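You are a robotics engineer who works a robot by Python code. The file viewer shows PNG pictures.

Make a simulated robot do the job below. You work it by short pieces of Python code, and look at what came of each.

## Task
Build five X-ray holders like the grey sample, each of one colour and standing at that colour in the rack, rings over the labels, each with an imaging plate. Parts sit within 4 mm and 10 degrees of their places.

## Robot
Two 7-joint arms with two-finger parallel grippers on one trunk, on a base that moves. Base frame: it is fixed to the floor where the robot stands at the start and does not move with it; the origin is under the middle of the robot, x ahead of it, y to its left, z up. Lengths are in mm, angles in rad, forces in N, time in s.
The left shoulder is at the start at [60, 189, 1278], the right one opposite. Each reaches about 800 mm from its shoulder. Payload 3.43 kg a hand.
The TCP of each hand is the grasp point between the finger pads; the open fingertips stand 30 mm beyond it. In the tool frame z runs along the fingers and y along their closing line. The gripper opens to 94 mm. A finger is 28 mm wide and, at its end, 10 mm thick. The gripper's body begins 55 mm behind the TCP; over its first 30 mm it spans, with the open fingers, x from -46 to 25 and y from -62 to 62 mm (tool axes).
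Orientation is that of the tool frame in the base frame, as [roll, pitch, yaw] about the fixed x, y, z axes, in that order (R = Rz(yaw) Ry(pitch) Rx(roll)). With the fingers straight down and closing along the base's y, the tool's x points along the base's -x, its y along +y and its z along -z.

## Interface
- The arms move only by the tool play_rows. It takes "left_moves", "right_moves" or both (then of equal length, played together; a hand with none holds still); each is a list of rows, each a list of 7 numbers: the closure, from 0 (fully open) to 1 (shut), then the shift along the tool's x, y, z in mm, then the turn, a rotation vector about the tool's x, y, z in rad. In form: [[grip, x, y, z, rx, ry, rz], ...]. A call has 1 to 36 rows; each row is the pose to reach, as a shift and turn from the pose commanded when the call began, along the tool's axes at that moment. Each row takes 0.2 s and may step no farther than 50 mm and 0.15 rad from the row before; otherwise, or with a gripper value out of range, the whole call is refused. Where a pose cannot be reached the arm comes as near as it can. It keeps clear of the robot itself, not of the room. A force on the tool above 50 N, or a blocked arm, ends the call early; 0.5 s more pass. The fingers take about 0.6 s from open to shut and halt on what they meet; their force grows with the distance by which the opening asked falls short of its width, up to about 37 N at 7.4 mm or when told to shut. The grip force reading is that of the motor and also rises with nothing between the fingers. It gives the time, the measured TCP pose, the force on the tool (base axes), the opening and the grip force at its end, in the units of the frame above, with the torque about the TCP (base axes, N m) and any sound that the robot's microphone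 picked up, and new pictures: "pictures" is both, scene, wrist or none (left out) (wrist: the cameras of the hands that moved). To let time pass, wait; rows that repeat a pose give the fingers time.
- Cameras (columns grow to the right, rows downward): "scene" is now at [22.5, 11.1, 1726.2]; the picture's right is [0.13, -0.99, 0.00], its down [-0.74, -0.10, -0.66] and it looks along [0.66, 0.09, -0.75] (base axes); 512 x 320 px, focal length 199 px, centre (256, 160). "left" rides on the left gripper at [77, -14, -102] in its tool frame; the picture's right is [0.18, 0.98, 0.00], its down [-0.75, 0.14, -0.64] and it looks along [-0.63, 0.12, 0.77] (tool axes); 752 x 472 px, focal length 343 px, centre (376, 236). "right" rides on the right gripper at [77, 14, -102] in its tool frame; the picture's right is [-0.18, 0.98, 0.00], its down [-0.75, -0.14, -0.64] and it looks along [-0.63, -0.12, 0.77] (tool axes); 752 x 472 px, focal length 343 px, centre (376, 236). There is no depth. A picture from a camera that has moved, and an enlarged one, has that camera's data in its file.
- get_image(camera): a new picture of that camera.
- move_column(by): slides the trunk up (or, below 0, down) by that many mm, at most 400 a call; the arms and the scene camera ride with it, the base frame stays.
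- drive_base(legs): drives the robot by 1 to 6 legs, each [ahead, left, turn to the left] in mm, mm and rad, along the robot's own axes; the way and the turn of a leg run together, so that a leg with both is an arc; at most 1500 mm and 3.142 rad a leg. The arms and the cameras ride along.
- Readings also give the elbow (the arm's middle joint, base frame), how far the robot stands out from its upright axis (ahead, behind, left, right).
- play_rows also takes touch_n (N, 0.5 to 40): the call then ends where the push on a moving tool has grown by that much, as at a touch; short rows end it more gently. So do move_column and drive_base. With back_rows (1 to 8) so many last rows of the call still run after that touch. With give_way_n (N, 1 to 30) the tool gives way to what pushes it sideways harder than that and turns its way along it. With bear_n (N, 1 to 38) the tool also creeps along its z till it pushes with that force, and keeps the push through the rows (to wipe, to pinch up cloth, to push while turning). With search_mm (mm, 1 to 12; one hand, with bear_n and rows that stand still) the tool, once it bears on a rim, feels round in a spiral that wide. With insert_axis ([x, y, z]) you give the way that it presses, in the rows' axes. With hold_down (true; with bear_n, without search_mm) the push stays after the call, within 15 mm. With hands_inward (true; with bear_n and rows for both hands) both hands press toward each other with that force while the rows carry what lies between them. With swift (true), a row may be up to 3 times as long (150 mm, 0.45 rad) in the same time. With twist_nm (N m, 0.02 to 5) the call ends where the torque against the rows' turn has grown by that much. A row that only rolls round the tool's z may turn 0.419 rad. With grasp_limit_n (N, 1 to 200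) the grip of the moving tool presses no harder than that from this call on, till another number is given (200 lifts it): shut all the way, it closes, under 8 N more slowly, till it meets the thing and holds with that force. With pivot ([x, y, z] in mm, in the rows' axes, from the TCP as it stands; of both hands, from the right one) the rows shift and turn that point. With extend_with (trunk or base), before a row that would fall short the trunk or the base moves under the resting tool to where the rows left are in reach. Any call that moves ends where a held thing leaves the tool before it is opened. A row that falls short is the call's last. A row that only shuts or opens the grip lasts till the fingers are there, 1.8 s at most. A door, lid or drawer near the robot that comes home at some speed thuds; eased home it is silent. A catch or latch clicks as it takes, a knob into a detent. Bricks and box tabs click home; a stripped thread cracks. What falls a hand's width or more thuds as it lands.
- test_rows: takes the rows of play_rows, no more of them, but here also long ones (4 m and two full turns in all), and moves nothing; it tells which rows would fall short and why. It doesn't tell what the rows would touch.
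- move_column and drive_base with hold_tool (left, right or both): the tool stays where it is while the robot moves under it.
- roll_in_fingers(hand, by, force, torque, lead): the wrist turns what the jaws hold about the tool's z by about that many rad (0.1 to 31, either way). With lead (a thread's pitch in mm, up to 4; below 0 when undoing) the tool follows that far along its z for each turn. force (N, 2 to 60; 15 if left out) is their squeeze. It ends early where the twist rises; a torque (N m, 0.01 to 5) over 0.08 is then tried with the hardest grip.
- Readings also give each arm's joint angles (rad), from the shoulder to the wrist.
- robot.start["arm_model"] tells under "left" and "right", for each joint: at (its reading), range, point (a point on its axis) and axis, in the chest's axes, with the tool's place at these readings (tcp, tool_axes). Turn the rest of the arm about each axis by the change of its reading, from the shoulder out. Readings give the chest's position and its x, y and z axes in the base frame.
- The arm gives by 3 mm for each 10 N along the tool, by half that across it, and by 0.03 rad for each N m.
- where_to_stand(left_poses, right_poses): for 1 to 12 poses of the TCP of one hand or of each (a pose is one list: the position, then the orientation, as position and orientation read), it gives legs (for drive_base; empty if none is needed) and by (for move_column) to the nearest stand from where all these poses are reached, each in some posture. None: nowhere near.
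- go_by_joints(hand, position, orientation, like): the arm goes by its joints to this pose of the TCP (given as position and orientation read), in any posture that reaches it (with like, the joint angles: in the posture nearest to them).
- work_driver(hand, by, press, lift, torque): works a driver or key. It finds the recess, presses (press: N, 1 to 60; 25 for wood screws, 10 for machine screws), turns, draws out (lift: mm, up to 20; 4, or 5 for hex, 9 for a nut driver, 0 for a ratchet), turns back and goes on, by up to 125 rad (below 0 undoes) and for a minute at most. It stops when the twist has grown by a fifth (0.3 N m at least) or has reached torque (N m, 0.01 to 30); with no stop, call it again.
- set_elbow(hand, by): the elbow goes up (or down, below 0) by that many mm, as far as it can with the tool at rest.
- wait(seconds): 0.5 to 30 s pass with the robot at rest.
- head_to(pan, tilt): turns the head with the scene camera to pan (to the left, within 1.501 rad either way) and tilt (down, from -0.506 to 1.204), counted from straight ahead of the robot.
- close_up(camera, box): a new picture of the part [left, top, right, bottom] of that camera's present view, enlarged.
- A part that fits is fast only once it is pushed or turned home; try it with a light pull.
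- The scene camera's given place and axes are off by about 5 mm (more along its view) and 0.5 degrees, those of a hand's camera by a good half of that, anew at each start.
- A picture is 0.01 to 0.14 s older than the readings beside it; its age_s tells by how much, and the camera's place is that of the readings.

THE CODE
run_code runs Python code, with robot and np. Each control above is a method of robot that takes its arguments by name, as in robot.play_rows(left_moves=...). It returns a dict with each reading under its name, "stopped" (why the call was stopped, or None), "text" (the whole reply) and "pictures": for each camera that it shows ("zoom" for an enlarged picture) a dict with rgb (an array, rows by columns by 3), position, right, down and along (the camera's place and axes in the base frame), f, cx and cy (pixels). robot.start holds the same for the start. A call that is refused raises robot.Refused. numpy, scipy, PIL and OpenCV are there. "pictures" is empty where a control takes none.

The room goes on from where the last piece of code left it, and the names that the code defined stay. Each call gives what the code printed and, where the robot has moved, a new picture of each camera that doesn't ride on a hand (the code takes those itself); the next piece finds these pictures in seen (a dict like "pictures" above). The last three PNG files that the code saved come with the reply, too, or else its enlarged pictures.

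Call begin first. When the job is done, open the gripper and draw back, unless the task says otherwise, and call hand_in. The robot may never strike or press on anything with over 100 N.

Request:
begin()

```text
The code runs in /workdir/runs/start0.
time: 0.0
left_position: [405.1, 182.8, 1145.4]
left_orientation: [-3.14, -0.002, -3.141]
left_wrist_force: [0.3, -0.4, 0.4]
left_torque: [0.02, -0.01, 0.0]
left_gripper_width: 94.1
left_gripper_force: 0.0
left_joint angles: [-0.014, 0.267, 0.288, 1.946, 0.0, 0.639, 0.014]
left_elbow: [214.6, 185.6, 1549.9]
right_position: [332.9, -111.0, 1086.4]
right_orientation: [3.14, -0.002, -3.14]
right_wrist_force: [-0.4, 0.1, 0.0]
right_torque: [0.0, 0.01, -0.01]
right_gripper_width: 94.1
right_gripper_force: 0.0
right_joint angles: [-0.281, 0.302, 0.304, 2.225, 0.0, 0.309, 0.281]
right_elbow: [219.8, -141.6, 1539.4]
trunk travel left (down, up): [-850.0, 140.0]
robot x, y, heading: [2.0, -0.8, 0.003]
stands out: [452.0, 230.0, 256.0, 270.0]
chest position: [1.8, 0.7, 1277.4]
chest axes: [[1.0, 0.0, -0.0013], [0.0, 1.0, -0.0002], [0.0013, 0.0002, 1.0]]
head pan, tilt: [0.131, 0.843]
at 0 s; pictures: scene
```

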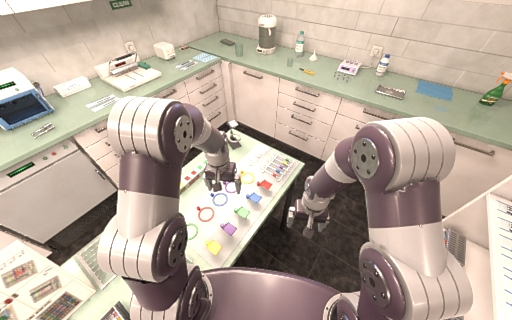

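```python
from PIL import Image
import json
print({k:(v if k not in('pictures',) else list(v.keys())) for k,v in robot.start.items() if k!='text'})
def save(p,name,scale=1):
    im=Image.fromarray(np.asarray(p['rgb']).astype(np.uint8))
    if scale!=1: im=im.resize((int(im.width*scale),int(im.height*scale)),Image.LANCZOS)
    im.save(name)
r=robot.close_up(camera='scene',box=[160,110,320,280]); print(r['text']); save(r['pictures']['zoom'],'a.png')
r=robot.get_image(camera='left'); save(r['pictures']['left'],'b.png')
r=robot.get_image(camera='right'); save(r['pictures']['right'],'c.png')
```

```text
{'stopped': None, 'time': 0.0, 'left_position': [405.1, 182.8, 1145.4], 'left_orientation': [-3.14, -0.002, -3.141], 'left_wrist_force': [0.3, -0.4, 0.4], 'left_torque': [0.02, -0.01, 0.0], 'left_gripper_width': 94.1, 'left_gripper_force': 0.0, 'left_joint angles': [-0.014, 0.267, 0.288, 1.946, 0.0, 0.639, 0.014], 'left_elbow': [214.6, 185.6, 1549.9], 'right_position': [332.9, -111.0, 1086.4], 'right_orientation': [3.14, -0.002, -3.14], 'right_wrist_force': [-0.4, 0.1, 0.0], 'right_torque': [0.0, 0.01, -0.01], 'right_gripper_width': 94.1, 'right_gripper_force': 0.0, 'right_joint angles': [-0.281, 0.302, 0.304, 2.225, 0.0, 0.309, 0.281], 'right_elbow': [219.8, -141.6, 1539.4], 'trunk travel left (down, up)': [-850.0, 140.0], 'robot x, y, heading': [2.0, -0.8, 0.003], 'stands out': [452.0, 230.0, 256.0, 270.0], 'chest position': [1.8, 0.7, 1277.4], 'chest axes': [[1.0, 0.0, -0.0013], [0.0, 1.0, -0.0002], [0.0013, 0.0002, 1.0]], 'head pan, tilt': [0.131, 0.843], 'pictures': ['scene', 'right', 'left'], 'arm_model': {'left': {'at': [-0.01431, 0.26773, 0.28885, 1.94657, -0.00017, 0.63827, 0.01431], 'range': [[-2.25147, 2.25147], [-0.31416, 2.70526], [-0.45379, 1.65806], [0.03491, 2.56563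], [-2.86234, 2.86234], [-2.00713, 0.95993], [-3.00197, 3.00197]], 'point': [[58.4, 188.6, -99.5], [58.3, 188.5, 0.5], [100.1, 187.9, 153.7], [213.3, 186.3, 270.3], [292.7, 185.1, 221.6], [402.5, 183.6, 74.0], [402.7, 183.6, 4.0]], 'axis': [[-0.0013, -0.0002, 1.0], [0.0142, 0.9999, 0.0002], [0.0142, 0.9999, 0.0002], [0.0142, 0.9999, 0.0002], [-0.597, 0.0083, 0.8022], [0.0144, 0.9999, 0.0003], [-0.0016, -0.0003, 1.0]], 'slides': [False, False, False, False, False, False, False], 'tcp': [402.9, 183.7, -131.0], 'tool_axes': [[-1.0, 0.0, -0.0016], [0.0, 1.0, 0.0003], [0.0016, 0.0003, -1.0]]}, 'right': {'at': [-0.28047, 0.30212, 0.30369, 2.22582, -0.00052, 0.30962, 0.281], 'range': [[-2.25147, 2.25147], [-0.31416, 2.70526], [-0.45379, 1.65806], [0.03491, 2.56563], [-2.86234, 2.86234], [-2.00713, 0.95993], [-3.00197, 3.00197]], 'point': [[58.4, -189.1, -99.6], [58.3, -189.1, 0.4], [103.5, -176.1, 152.1], [217.6, -143.2, 263.0], [274.8, -126.7, 191.2], [328.9, -111.1, 16.1], [329.1, -111.1, -53.9]], 'axis': [[0.0013, 0.0002, -1.0], [-0.2769, 0.9609, -0.0001], [-0.2769, 0.9609, -0.0001], [-0.2769, 0.9609, -0.0001], [0.2943, 0.0847, -0.952], [-0.2773, 0.9608, -0.0003], [0.0017, 0.0002, -1.0]], 'slides': [False, False, False, False, False, False, False], 'tcp': [329.3, -111.1, -188.9], 'tool_axes': [[-1.0, 0.0, -0.0017], [0.0, 1.0, 0.0002], [0.0017, 0.0002, -1.0]]}}}
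1.88 times; it has an f, cx and cy of its own
at 0 s; pictures: a.png, b.png, c.png
```

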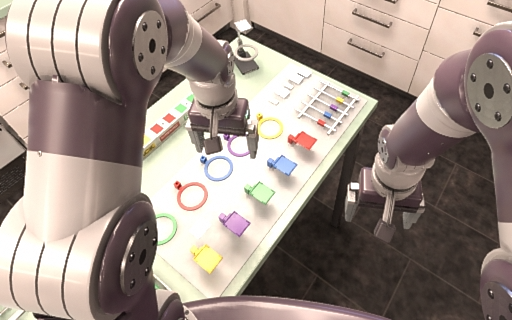

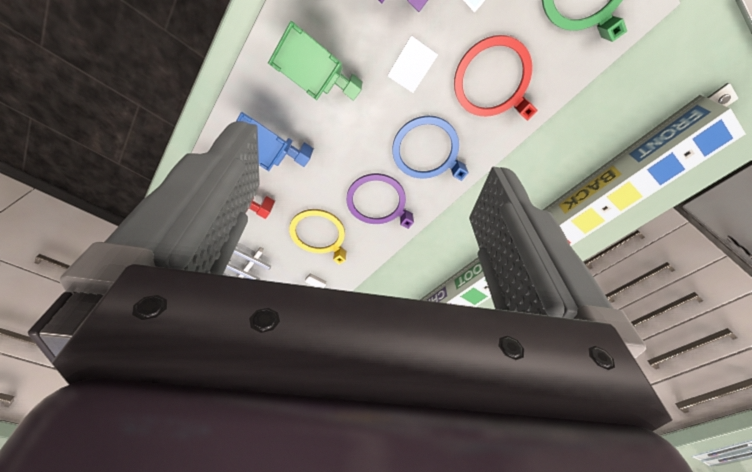

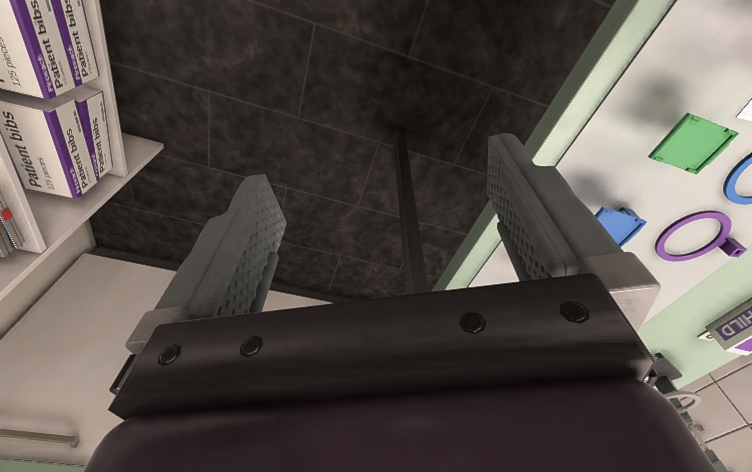

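```python
import cv2, pickle
from scipy.spatial.transform import Rotation as Rot
np.set_printoptions(precision=3,suppress=True,linewidth=150)
def ray(p,u,v):
    d=np.array(p['along'])+np.array(p['right'])*(u-p['cx'])/p['f']+np.array(p['down'])*(v-p['cy'])/p['f']
    return np.array(p['position'],float),d/np.linalg.norm(d)
def onz(p,u,v,z):
    o,d=ray(p,u,v); return o+d*(z-o[2])/d[2]
def proj(p,X):
    X=np.asarray(X,float)-np.array(p['position']); z=X@np.array(p['along'])
    return np.stack([p['cx']+p['f']*(X@np.array(p['right']))/z,p['cy']+p['f']*(X@np.array(p['down']))/z],-1)
def tri(obs):
    A=np.zeros((3,3));b=np.zeros(3)
    for p,u,v in obs:
        o,d=ray(p,u,v);M=np.eye(3)-np.outer(d,d);A+=M;b+=M@o
    X=np.linalg.solve(A,b)
    return X,[np.round(proj(p,X)-[u,v],1).tolist() for p,u,v in obs]
L0=robot.get_image(camera='left')['pictures']['left']
R0=robot.get_image(camera='right')['pictures']['right']
print({k:v for k,v in L0.items() if k!='rgb'})
Z0=robot.close_up(camera='scene',box=[160,110,320,280])['pictures']['zoom']
print(tri([(L0,376,198),(R0,694,237)]))
print(tri([(L0,307,62),(R0,695,142)]))
print(tri([(L0,307,62),(Z0,260,192)]))
print(tri([(L0,493,75),(Z0,192,196)]))
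r=robot.close_up(camera='scene',box=[222,115,307,190]); save(r['pictures']['zoom'],'a.png',2);Z1=r['pictures']['zoom']
r=robot.close_up(camera='scene',box=[170,160,285,265]); save(r['pictures']['zoom'],'b.png',2);Z2=r['pictures']['zoom']
```

```text
{'position': array([ 328. ,  169.3, 1247.2]), 'right': array([-0.183,  0.983, -0.001]), 'down': array([0.754, 0.141, 0.642]), 'along': array([ 0.631,  0.117, -0.767]), 'f': 343.4, 'cx': 376.0, 'cy': 236.0, 'age_s': 0.047}
(array([564.983, 211.645, 889.721]), [[-1.2, 2.1], [0.9, -2.5]])
(array([411.216, 125.352, 937.571]), [[-1.1, 2.6], [1.4, -2.8]])
(array([411.342, 124.443, 936.326]), [[-1.9, 2.1], [-0.7, 0.7]])
(array([394.532, 285.759, 913.954]), [[-3.7, -1.5], [-1.5, -0.6]])
at 0 s; pictures: a.png, b.png
```

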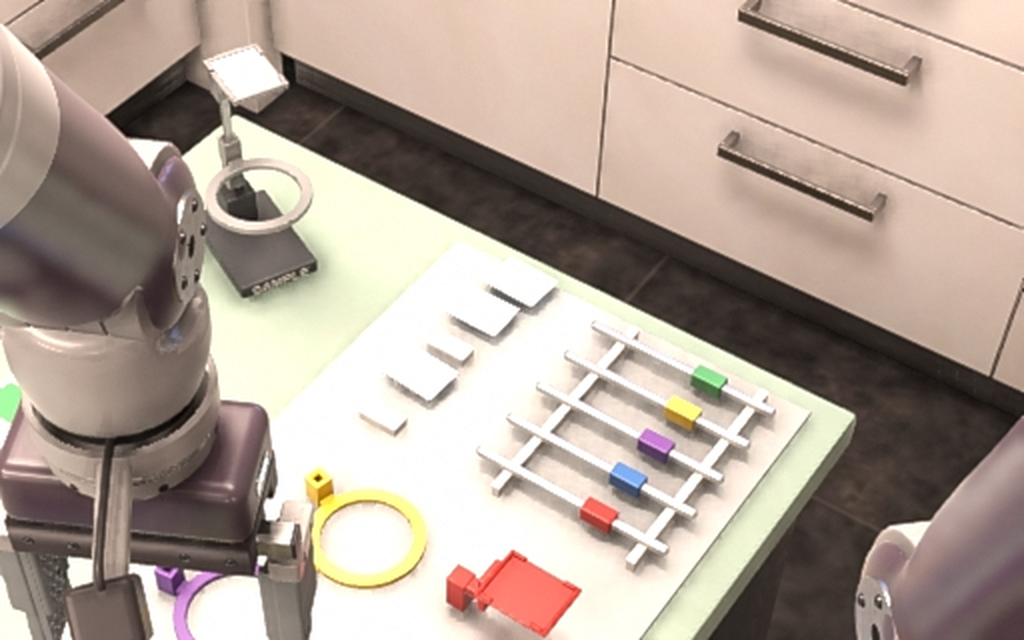

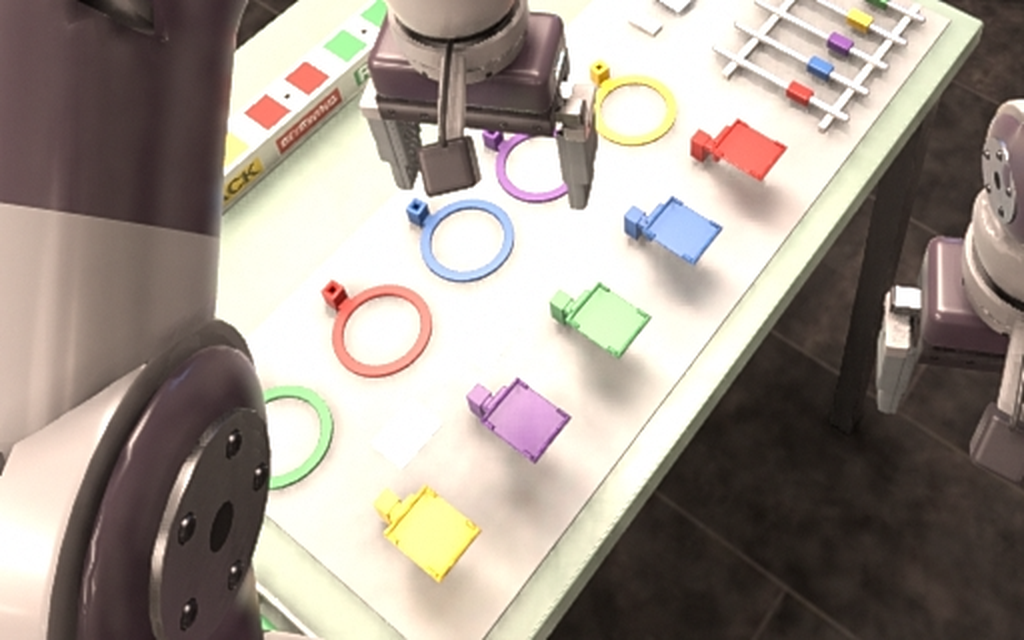

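```python
S0=seen['scene'] if 'seen' in globals() and 'scene' in seen else robot.start['pictures']['scene']
for n,(u,v) in dict(corner_fr=(855,420),corner_br=(235,115)).items():
    print(n,onz(Z1,u/2,v/2,885))
for (u,v) in [(530,638),(700,420),(983,22),(250,535),(360,635)]:
    print(onz(Z2,u/2,v/2,885))
ims=[]
for pan,tilt in [(1.2,0.9),(0.6,0.9),(-0.7,0.9),(-1.4,0.9)]:
    r=robot.head_to(pan=pan,tilt=tilt); ims.append(np.asarray(r['pictures']['scene']['rgb']))
Image.fromarray(np.vstack([np.hstack(ims[:2]),np.hstack(ims[2:])])).resize((1536,960),Image.LANCZOS).save('a.png')
```

```text
corner_fr [ 768.242 -162.843  885.   ]
corner_br [1018.202  301.965  885.   ]
[215.756 136.016 885.   ]
[369.827  46.897 885.   ]
[ 772.794 -163.318  885.   ]
[252.578 334.535 885.   ]
[203.306 243.099 885.   ]
at 6 s; pictures: scene, a.png
```

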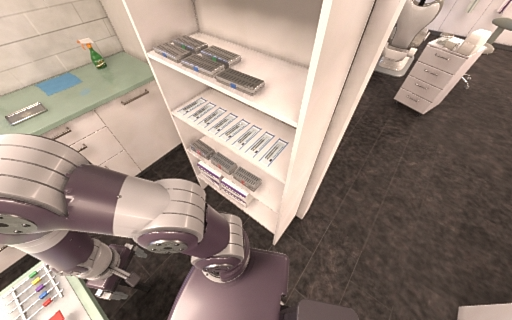

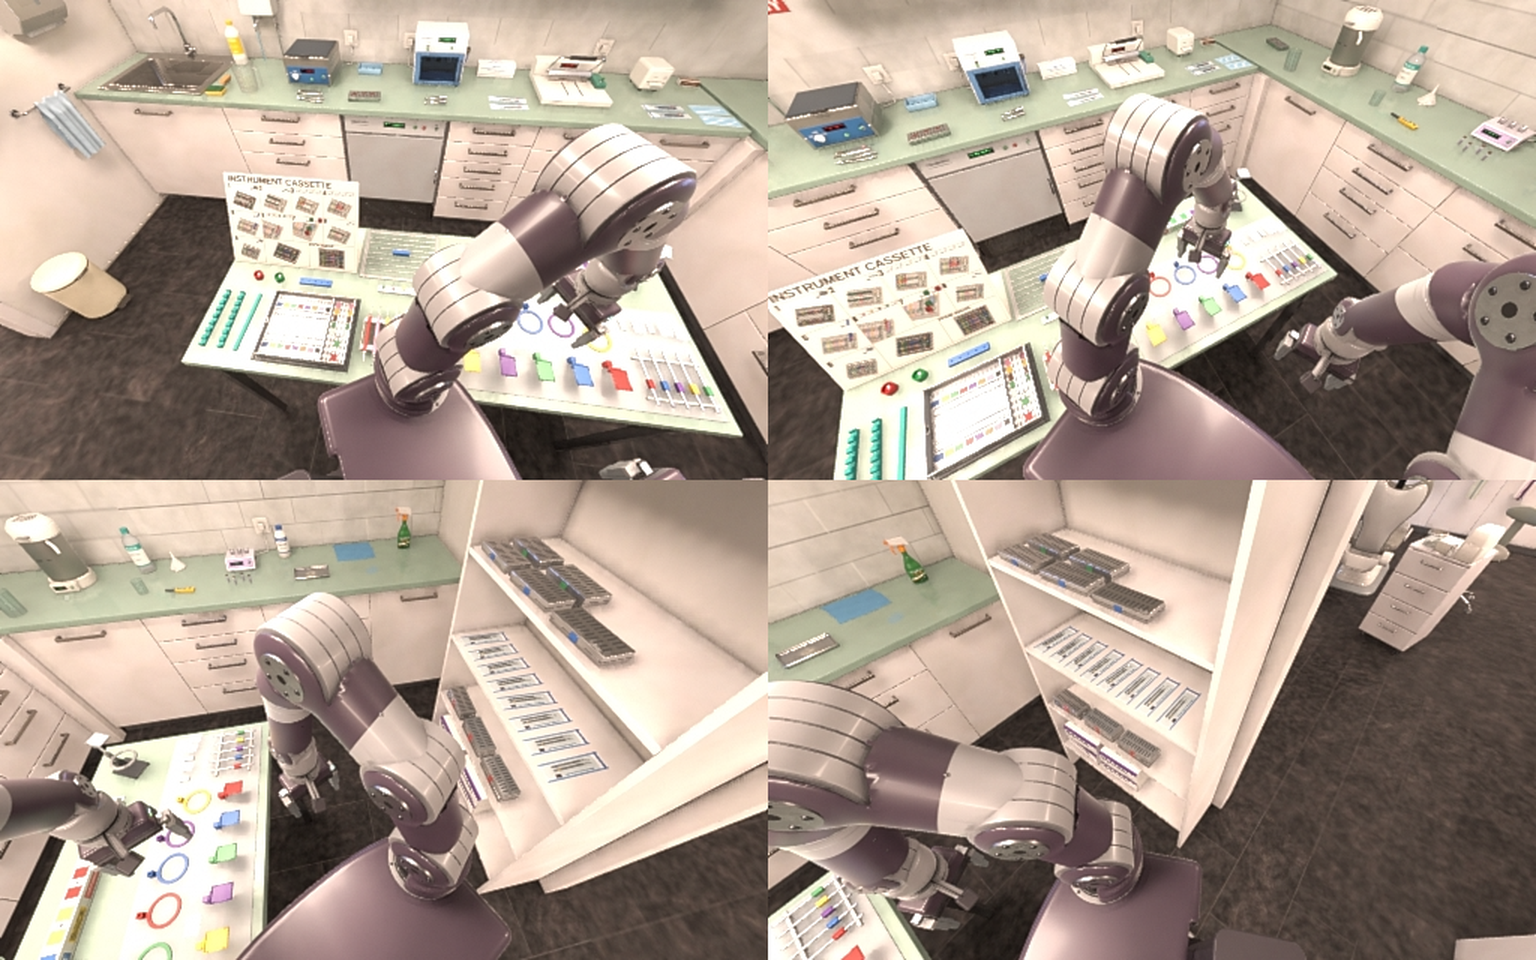

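```python
th=np.radians(61.7)
def toT(X): return np.array([np.cos(th)*X[0]+np.sin(th)*X[1],-np.sin(th)*X[0]+np.cos(th)*X[1],X[2]])
S=seen['scene']
print('shelf foot',toT(onz(S,275,247,0)),toT(onz(S,303,220,0)),toT(onz(S,203,187,0)))
r=robot.head_to(pan=-0.7,tilt=0.9);S1=r['pictures']['scene']
print('counter foot',toT(onz(S1,200,(712-480)/1.5,0)),toT(onz(S1,285,(688-480)/1.5,0)))
print('shelf top corner',tri([(S,148,53),(S1,471/1.5,(545-480)/1.5)]))
r=robot.head_to(pan=1.2,tilt=1.15);S2=r['pictures']['scene'];save(S2,'a.png',2)
r=robot.head_to(pan=-0.4,tilt=1.15);S3=r['pictures']['scene'];save(S3,'b.png',2)
print(r['text'])
```

```text
shelf foot [-543.292 -152.142    0.   ] [-885.097  -85.489    0.   ] [ -567.845 -1039.598     0.   ]
counter foot [  277.158 -1561.488     0.   ] [ -734.17  -1606.576     0.   ]
shelf top corner (array([  667.732, -1012.735,  1276.086]), [[-0.7, -1.2], [-0.1, 1.2]])
time: 12.3
left_position: [405.3, 182.9, 1145.5]
left_orientation: [-3.14, -0.002, -3.141]
left_wrist_force: [-0.2, 0.0, -0.7]
left_torque: [0.03, 0.0, -0.03]
left_gripper_width: 94.1
left_gripper_force: 0.1
left_joint angles: [-0.014, 0.269, 0.288, 1.944, 0.0, 0.641, 0.014]
left_elbow: [214.6, 185.6, 1549.9]
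right_position: [333.0, -110.9, 1086.7]
right_orientation: [3.14, -0.002, -3.14]
right_wrist_force: [0.4, 0.4, 0.0]
right_torque: [0.0, -0.02, 0.0]
right_gripper_width: 94.1
right_gripper_force: 0.1
right_joint angles: [-0.281, 0.302, 0.302, 2.225, 0.0, 0.312, 0.281]
right_elbow: [219.8, -141.6, 1539.4]
trunk travel left (down, up): [-850.0, 140.0]
robot x, y, heading: [2.0, -0.8, 0.003]
stands out: [452.0, 230.0, 256.0, 270.0]
chest position: [1.8, 0.7, 1277.4]
chest axes: [[1.0, 0.0, -0.0013], [0.0, 1.0, -0.0002], [0.0013, 0.0002, 1.0]]
head pan, tilt: [-0.401, 1.15]
at 12 s; pictures: scene, a.png, b.png
```

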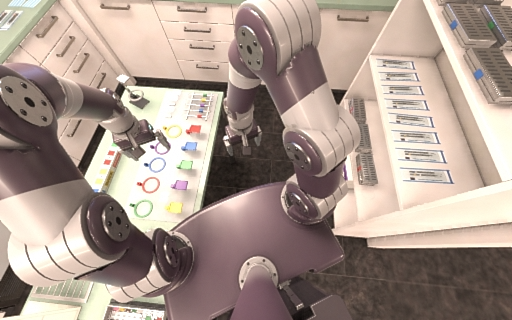

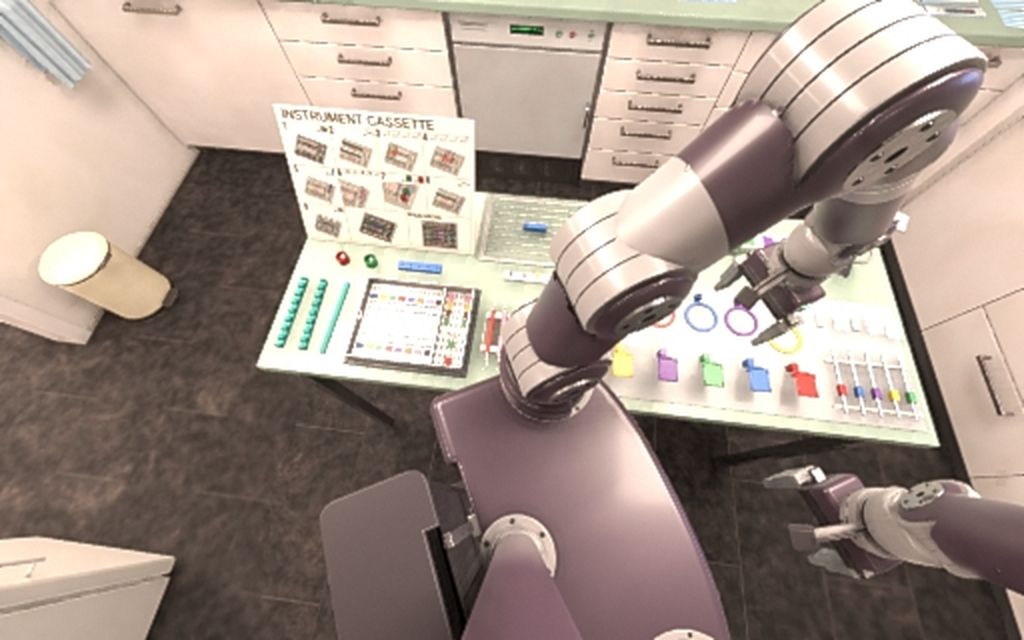

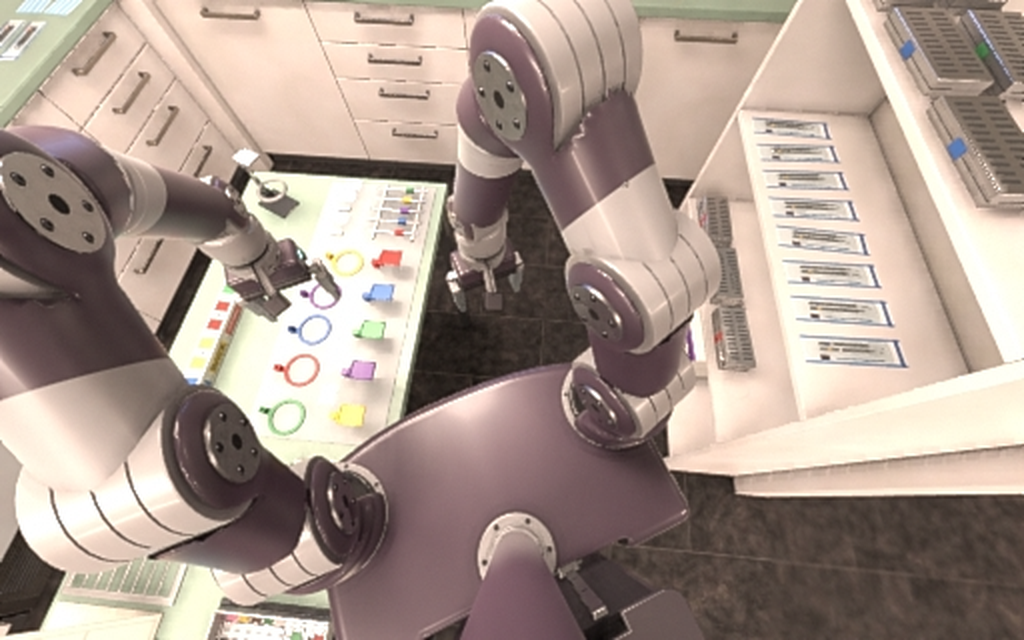

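```python
r=robot.move_column(by=80)
def fromT(x,y): return np.array([np.cos(th)*x-np.sin(th)*y,np.sin(th)*x+np.cos(th)*y])
p=fromT(-80,-120)
r=robot.drive_base(legs=[[p[0],p[1],0],[0,0,th],[0,-280,0]])
print(r['text'])
r=robot.head_to(pan=0,tilt=0.95); save(r['pictures']['scene'],'a.png',2)
```

```text
time: 19.6
left_position: [330.5, 189.0, 1223.8]
left_orientation: [-3.138, 0.0, -2.058]
left_wrist_force: [0.2, 0.5, -0.5]
left_torque: [-0.01, 0.04, 0.0]
left_gripper_width: 94.1
left_gripper_force: 0.1
left_joint angles: [-0.014, 0.274, 0.278, 1.951, 0.0, 0.639, 0.014]
left_elbow: [241.6, 22.6, 1629.5]
right_position: [556.8, -14.3, 1167.9]
right_orientation: [-3.138, 0.0, -2.058]
right_wrist_force: [-0.3, -0.1, 0.9]
right_torque: [0.01, -0.02, 0.0]
right_gripper_width: 94.1
right_gripper_force: 0.1
right_joint angles: [-0.279, 0.297, 0.311, 2.22, 0.002, 0.314, 0.279]
right_elbow: [534.0, -131.5, 1617.6]
trunk travel left (down, up): [-930.0, 60.0]
robot x, y, heading: [305.4, -260.4, 1.083]
stands out: [452.0, 263.0, 263.0, 266.0]
chest position: [303.0, -253.4, 1357.0]
chest axes: [[0.4685, 0.8834, -0.0013], [-0.8834, 0.4685, -0.003], [-0.0021, 0.0026, 1.0]]
head pan, tilt: [-0.401, 1.15]
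at 21 s; pictures: scene, a.png
```

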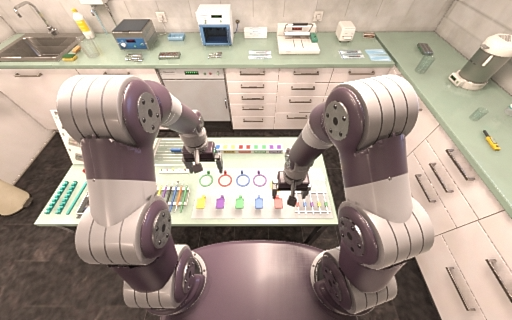

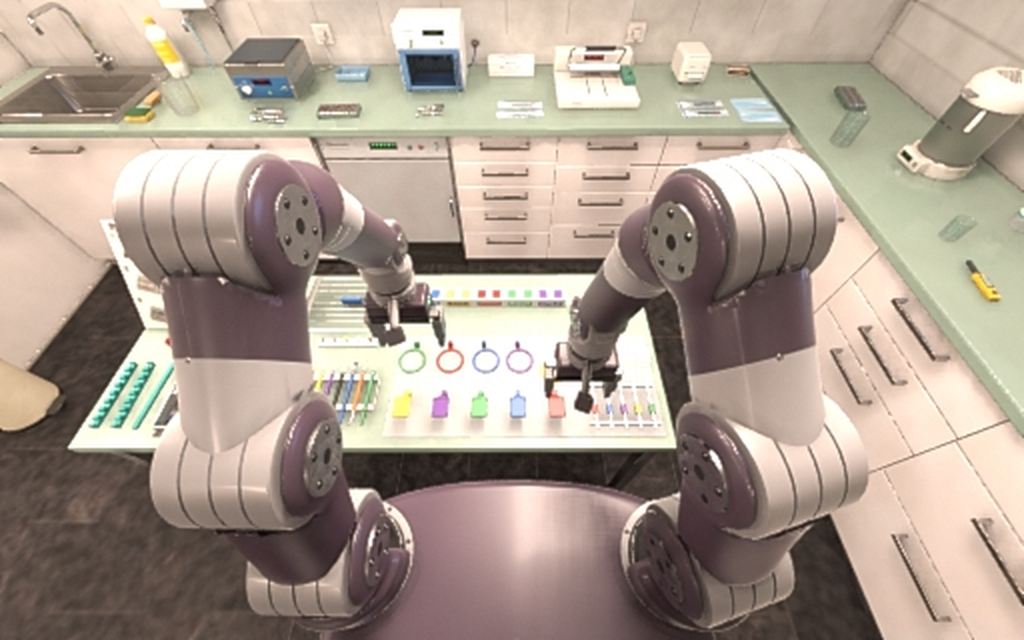

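```python
RT=Rot.from_euler('z',-th).as_matrix()   # base -> T
last=dict(r)
def upd(r):
    global last
    if 'left_position' in r: last=r
    return r
def pT(p):
    q=dict(p)
    for k in('position','right','down','along'): q[k]=RT@np.array(p[k],float)
    return q
def pose(h,r=None):
    r=r or last
    return RT@np.array(r[h+'_position']), RT@Rot.from_euler('xyz',r[h+'_orientation']).as_matrix()
def force(h,r=None):
    r=r or last
    return RT@np.array(r[h+'_wrist_force'])
RD=np.diag([-1.,1,-1])
def Rz(a): return Rot.from_euler('z',a,degrees=True).as_matrix()
def Ry(a): return Rot.from_euler('y',a,degrees=True).as_matrix()
def Rx(a): return Rot.from_euler('x',a,degrees=True).as_matrix()
def ori(yaw=0,tilt=0,roll=0):
    # tilt>0: fingers point forward (+x) ; yaw about vertical; roll about tool z
    return Rz(yaw)@Ry(-tilt)@RD@Rz(roll)
grip={'left':0.,'right':0.}
def mkrows(h,way,step=35,astep=0.12,g=None,hold=0,start=None):
    P0,R0_=start or pose(h); rows=[]; Pp,Rp=P0,R0_
    g=grip[h] if g is None else g
    for P,R in way:
        P=np.array(Pp if P is None else P,float); R=Rp if R is None else R
        rv=Rot.from_matrix(Rp.T@R).as_rotvec()
        n=max(1,int(np.ceil(max(np.linalg.norm(P-Pp)/step,np.linalg.norm(rv)/astep))))
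        for i in range(1,n+1):
            Pi=Pp+(P-Pp)*i/n; Ri=Rp@Rot.from_rotvec(rv*i/n).as_matrix()
            rows.append([float(g)]+list(map(float,R0_.T@(Pi-P0)))+list(map(float,Rot.from_matrix(R0_.T@Ri).as_rotvec())))
        Pp,Rp=P,R
    rows+= [rows[-1]]*hold
    return rows
def st(h,r=None):
    r=r or last
    P,R=pose(h,r)
    return f"{h} t={r['time']} P={np.round(P,1)} z={np.round(R[:,2],3)} y={np.round(R[:,1],3)} F={np.round(force(h,r),1)} w={r[h+'_gripper_width']} gf={r[h+'_gripper_force']} stop={r['stopped']}"
def test(h,way,**k):
    rows=mkrows(h,way,step=200,astep=0.5)
    return robot.test_rows(**{h+'_moves':rows})['text']
def mv(h,P=None,R=None,way=None,step=35,astep=0.12,g=None,hold=0,v=True,**kw):
    way=way or [(P,R)]
    rows=mkrows(h,way,step,astep,g,hold)
    if g is not None: grip[h]=g
    if len(rows)>36: raise Exception('too many rows %d'%len(rows))
    r=upd(robot.play_rows(**{h+'_moves':rows},**kw))
    if v or r['stopped']: print(st(h))
    extra=[l for l in r['text'].split('\n') if not l.startswith(('time','left_','right_','trunk t','robot x','stands','chest','head pan'))]
    if extra: print('  |',' / '.join(extra))
    return r
def img(c):
    r=upd(robot.get_image(camera=c)); return pT(r['pictures'][c])
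def zoom(c,box):
    r=robot.close_up(camera=c,box=[int(round(b)) for b in box]); return pT(r['pictures']['zoom'])
def zat(c,p,X,w):
    u,v=proj(p,X); H,W=p['rgb'].shape[:2]; hh=w*H/W
    u=np.clip(u,w/2,W-w/2); v=np.clip(v,hh/2,H-hh/2)
    return zoom(c,[u-w/2,v-hh/2,u+w/2,v+hh/2])
print('sample',toT(onz(Z1,130,122,890)),toT(onz(Z1,120,100,890)))
print(st('left'));print(st('right'))
print(robot.get_image(camera='left')['text'])
print(test('right',[([520,-650,1170],ori(0,0))]))
```

```text
sample [ 636.994 -650.31   890.   ] [ 678.558 -677.402  890.   ]
left t=20.8 P=[ 323.3 -205.1 1226.4] z=[-0.002 -0.002 -1.   ] y=[-0.006  1.    -0.002] F=[ 0.2  0.7 -0.2] w=94.1 gf=0.1 stop=None
right t=20.8 P=[ 251.  -501.2 1167. ] z=[-0.003  0.001 -1.   ] y=[-0.009  1.     0.001] F=[ 0.   0.8 -0.3] w=94.1 gf=0.1 stop=None
taken
right hand would fall short: row 2 (row 2: joint 6 at its end (1 is at the shoulder); short by 15.0 mm and 0.0 rad; the last pose is in reach with the trunk moved by 50.0 mm; with extend_with the robot looks for a place from which the rows are in reach)
at 21 s; pictures: scene
```

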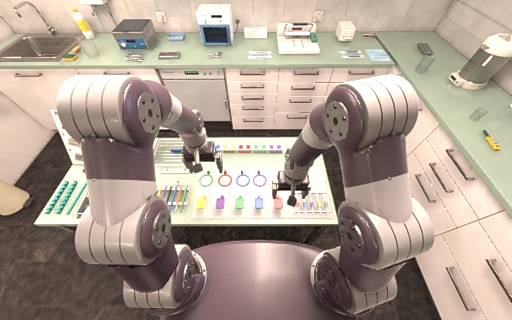

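```python
r=upd(robot.drive_base(legs=[[100,0,0]])); print(r['stopped'],r['robot x, y, heading'],r['stands out'])
print(test('right',[([540,-665,1120],ori(0,35))]))
mv('right',[540,-665,1120],ori(0,35))
A1=img('right'); save(A1,'a.png',1.5)
```

```text
None [350.1, -170.2, 1.084] [456.0, 261.0, 262.0, 270.0]
every row is in reach
right t=24.6 P=[ 538.8 -667.1 1120. ] z=[ 0.574  0.008 -0.819] y=[-0.005  1.     0.007] F=[-0.   0.4  1. ] w=94.1 gf=0.1 stop=None
  | right joints allow a turn about the tool's z of: [2.793, -5.061]
at 25 s; pictures: scene, a.png
```

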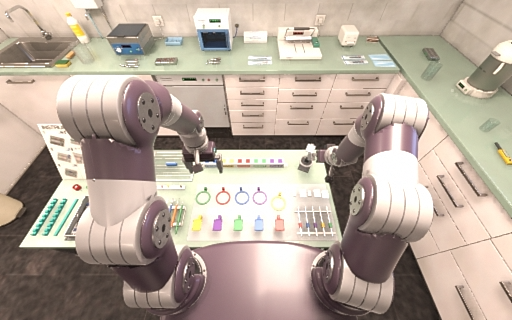

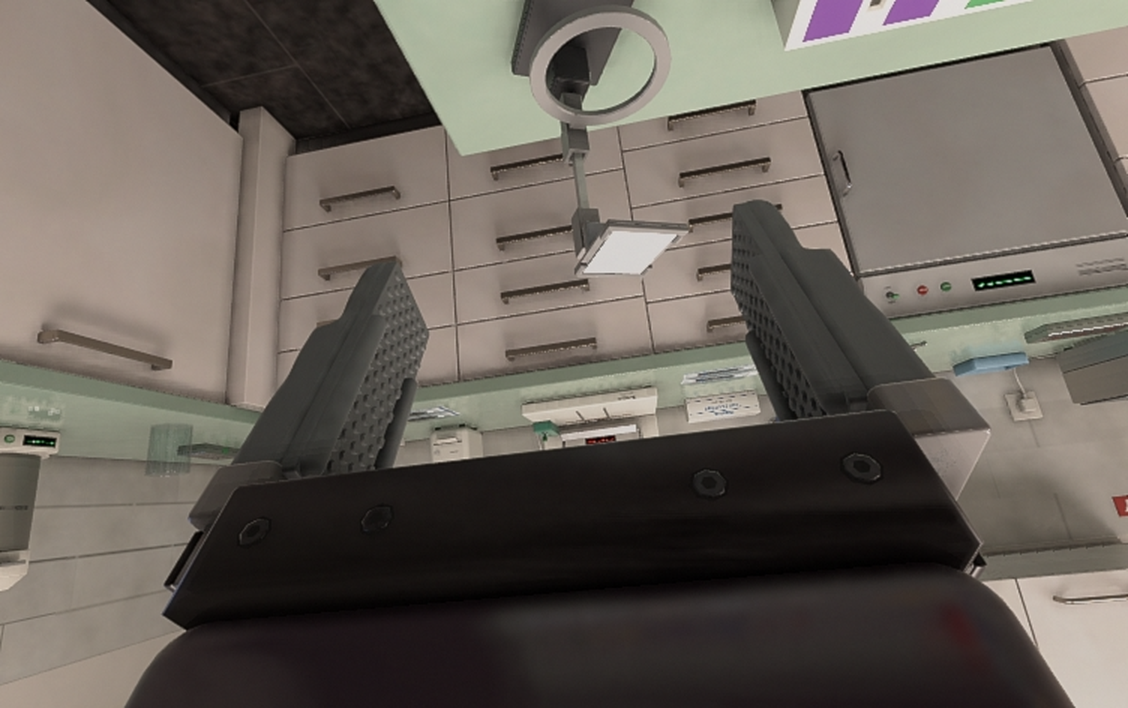

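```python
def virt(p,X,f,W=1000,H=800,up=(0,0,1)):
    o=np.array(p['position']); a=np.array(X,float)-o; a/=np.linalg.norm(a)
    rr=np.cross(a,up); rr/=np.linalg.norm(rr); dd=np.cross(a,rr)
    q=dict(position=o,along=a,right=rr,down=dd,f=f,cx=W/2,cy=H/2)
    u,v=np.meshgrid(np.arange(W),np.arange(H))
    D=a+((u-W/2)/f)[...,None]*rr+((v-H/2)/f)[...,None]*dd
    uv=proj(p,o+D).astype(np.float32)
    q['rgb']=cv2.remap(np.ascontiguousarray(p['rgb']).astype(np.uint8),uv[...,0]-OFF,uv[...,1]-OFF,cv2.INTER_CUBIC)
    return q
OFF=0.5
z=zoom('right',[290,0,500,200]); print(z['rgb'].shape,z['f'],z['cx'],z['cy'])
Xs=onz(A1,385,100,990); print(Xs)
V1=virt(z,Xs,1600,900,1000); save(V1,'a.png')
```

```text
(472, 752, 3) 810.4 331.2 557.0
[ 644.111 -659.699  990.   ]
at 25 s; pictures: a.png
```

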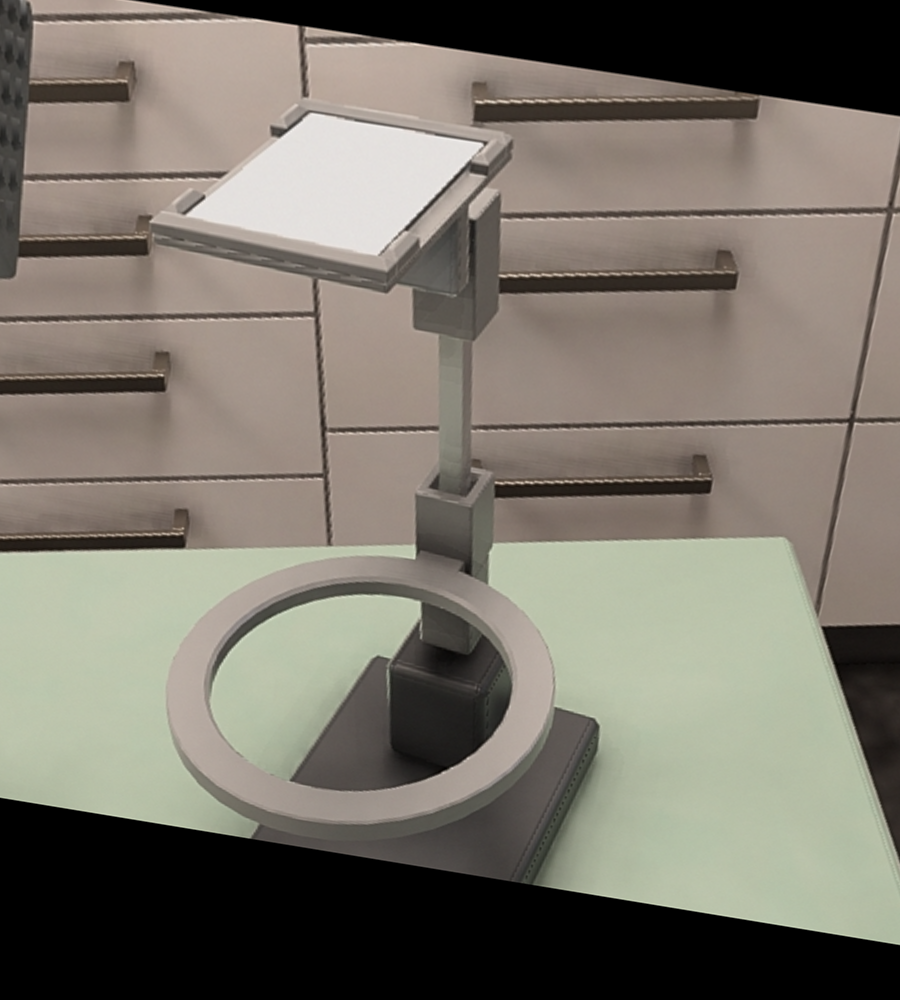

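```python
def campose(h,C,X,roll=0,up=(0,0,1),uv=None):
    # tool pose which puts the hand camera at C and looks (upper part of picture) at X
    s=-1 if h=='left' else 1
    cpos=np.array([77,14*s,-102.])
    a=np.array(X,float)-C; a/=np.linalg.norm(a)
    yaw=np.degrees(np.arctan2(a[1],a[0])); el=np.degrees(np.arccos(-a[2]))
    R=ori(yaw,el-(uv or 15))
    return np.array(C)-R@cpos,R
XS=np.array([660,-665,965.])
for C in ([500,-760,1060],[500,-560,1060]):
    P,R=campose('right',np.array(C,float),XS); print(P,R[:,2],test('right',[(P,R)]))
```

```text
[ 616.62  -707.039 1048.868] [ 0.639  0.379 -0.67 ] every row is in reach
[ 598.858 -641.621 1050.305] [ 0.627 -0.412 -0.661] every row is in reach
at 25 s; pictures: scene
```

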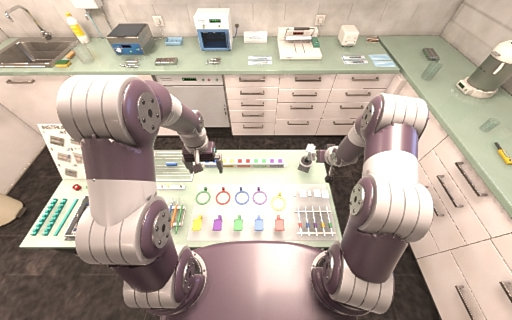

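```python
views=[]
for i,C in enumerate(([430,-800,1070],[440,-490,1070])):
    P,R=campose('right',np.array(C,float),XS); print(P,R[:,2],test('right',[(P,R)]))
    mv('right',way=[([520,-665,1110],ori(0,45)),(P,R)])
    A=img('right'); z=zat('right',A,XS,330); V=virt(z,XS,1800,900,1100); views.append(V); save(V,'ab'[i]+'.png')
```

```text
[ 547.299 -747.384 1071.247] [ 0.693  0.407 -0.595] every row is in reach
right t=27.1 P=[ 547.8 -747.6 1073.6] z=[ 0.696  0.4   -0.596] y=[-0.5    0.866 -0.002] F=[ 0.4 -1.   0.4] w=94.1 gf=0.0 stop=None
  | right joints allow a turn about the tool's z of: [2.618, -4.014]
[ 531.264 -580.486 1073.497] [ 0.637 -0.507 -0.58 ] every row is in reach
right t=30.4 P=[ 527.4 -580.  1073.8] z=[ 0.642 -0.507 -0.575] y=[ 0.618  0.786 -0.003] F=[ 0.7  0.4 -0.1] w=94.1 gf=0.0 stop=None
  | right joints allow a turn about the tool's z of: [3.491, -2.967]
at 30 s; pictures: scene, a.png, b.png
```

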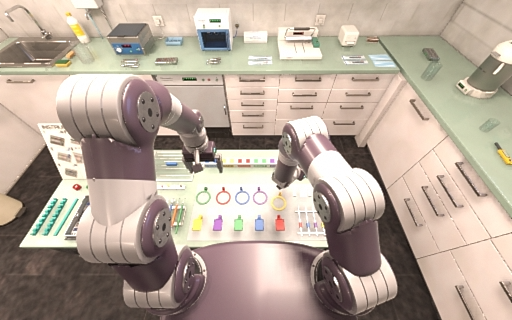

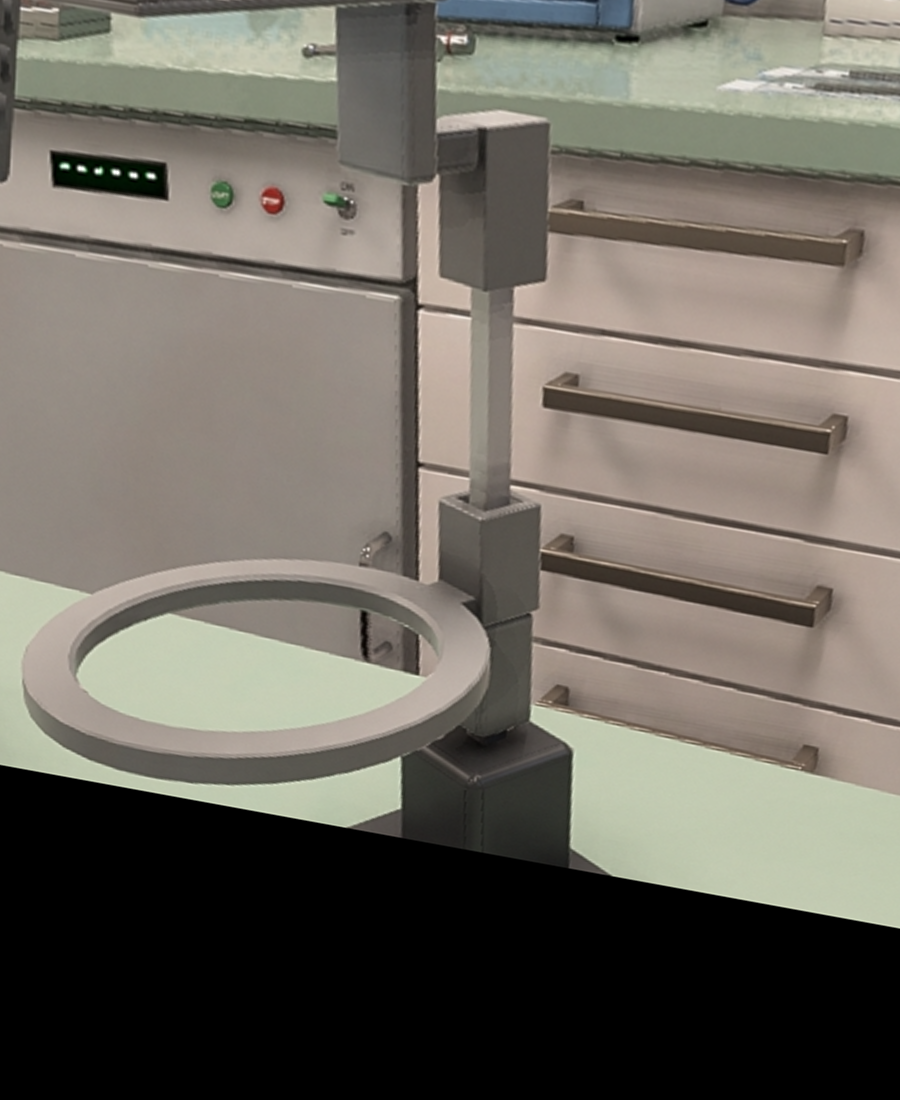

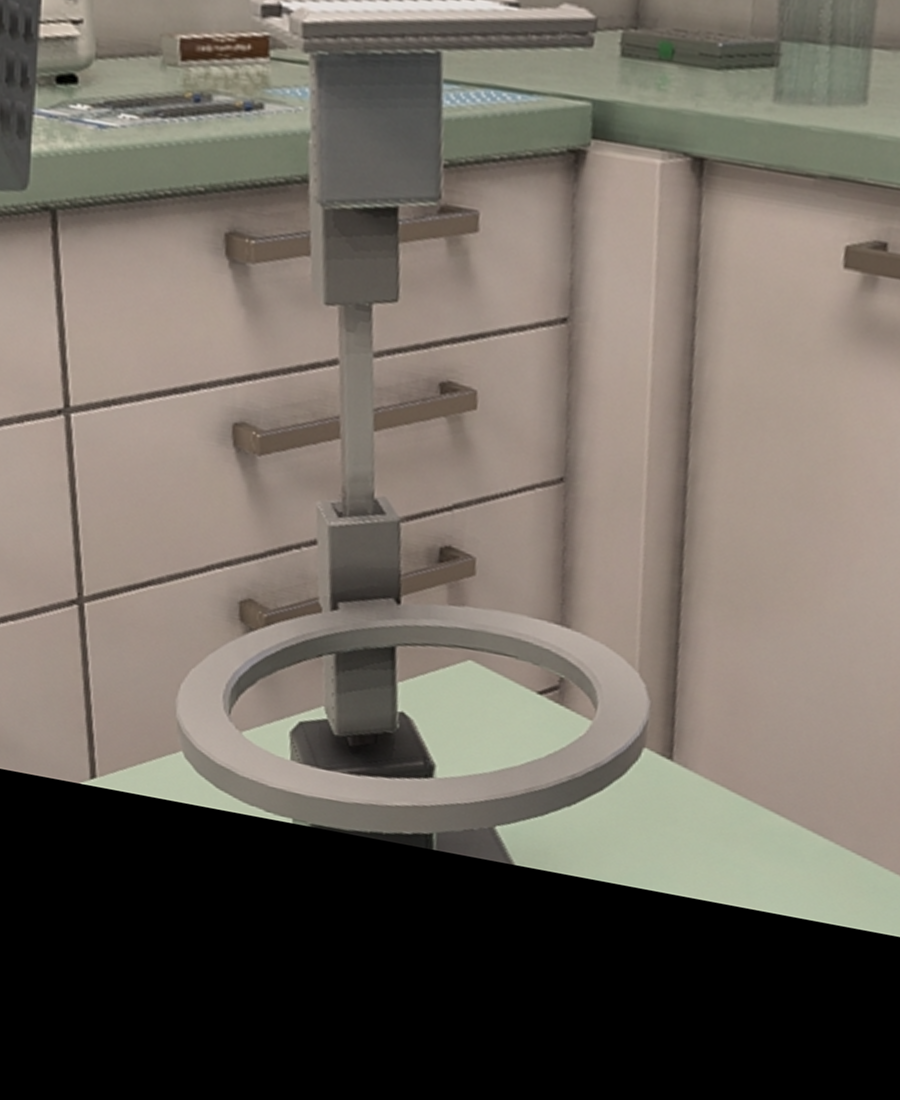

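```python
Va,Vb=views
print('socket bottom',tri([(Va,494,284),(Vb,356,299)]))
print('sleeve top',tri([(Va,490,502),(Vb,358,510),(V1,455,484)]))
print('ring centre',tri([(Va,256,655),(Vb,413,697),(V1,361,686)]))
XS=np.array([680,-680,985.])
for i,C in enumerate(([460,-520,1130],[480,-820,1130])):
    P,R=campose('right',np.array(C,float),XS,uv=22); print(P,R[:,2],test('right',[(P,R)]))
    mv('right',way=[([520,-665,1120],ori(0,45))]*i+[(P,R)])
    A=img('right'); z=zat('right',A,XS,380); V=virt(z,XS,1700,900,1100); views.append(V); save(V,'ab'[i]+'.png')
```

```text
socket bottom (array([ 680.944, -661.42 , 1004.116]), [[0.6, -4.6], [0.8, 4.4]])
sleeve top (array([ 680.943, -661.42 ,  966.532]), [[2.5, -4.2], [2.5, 4.0], [-2.3, -0.0]])
ring centre (array([ 638.965, -642.13 ,  950.75 ]), [[3.3, -5.2], [4.8, 6.7], [-3.1, -1.5]])
[ 552.47  -604.562 1101.23 ] [ 0.519 -0.378 -0.767] every row is in reach
right t=31.5 P=[ 554.3 -603.6 1102.2] z=[ 0.517 -0.382 -0.766] y=[ 0.592  0.806 -0.002] F=[ 0.1 -0.4  0.2] w=94.1 gf=0.0 stop=None
  | right joints allow a turn about the tool's z of: [4.189, -2.618]
[ 588.841 -760.9   1095.506] [ 0.496  0.347 -0.796] every row is in reach
right t=35.1 P=[ 587.9 -759.8 1094.5] z=[ 0.497  0.349 -0.794] y=[-0.575  0.818 -0.   ] F=[ 0.1  0.  -0.3] w=94.1 gf=0.2 stop=None
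  | right joints allow a turn about the tool's z of: [1.92, -4.363]
at 35 s; pictures: scene, a.png, b.png
```

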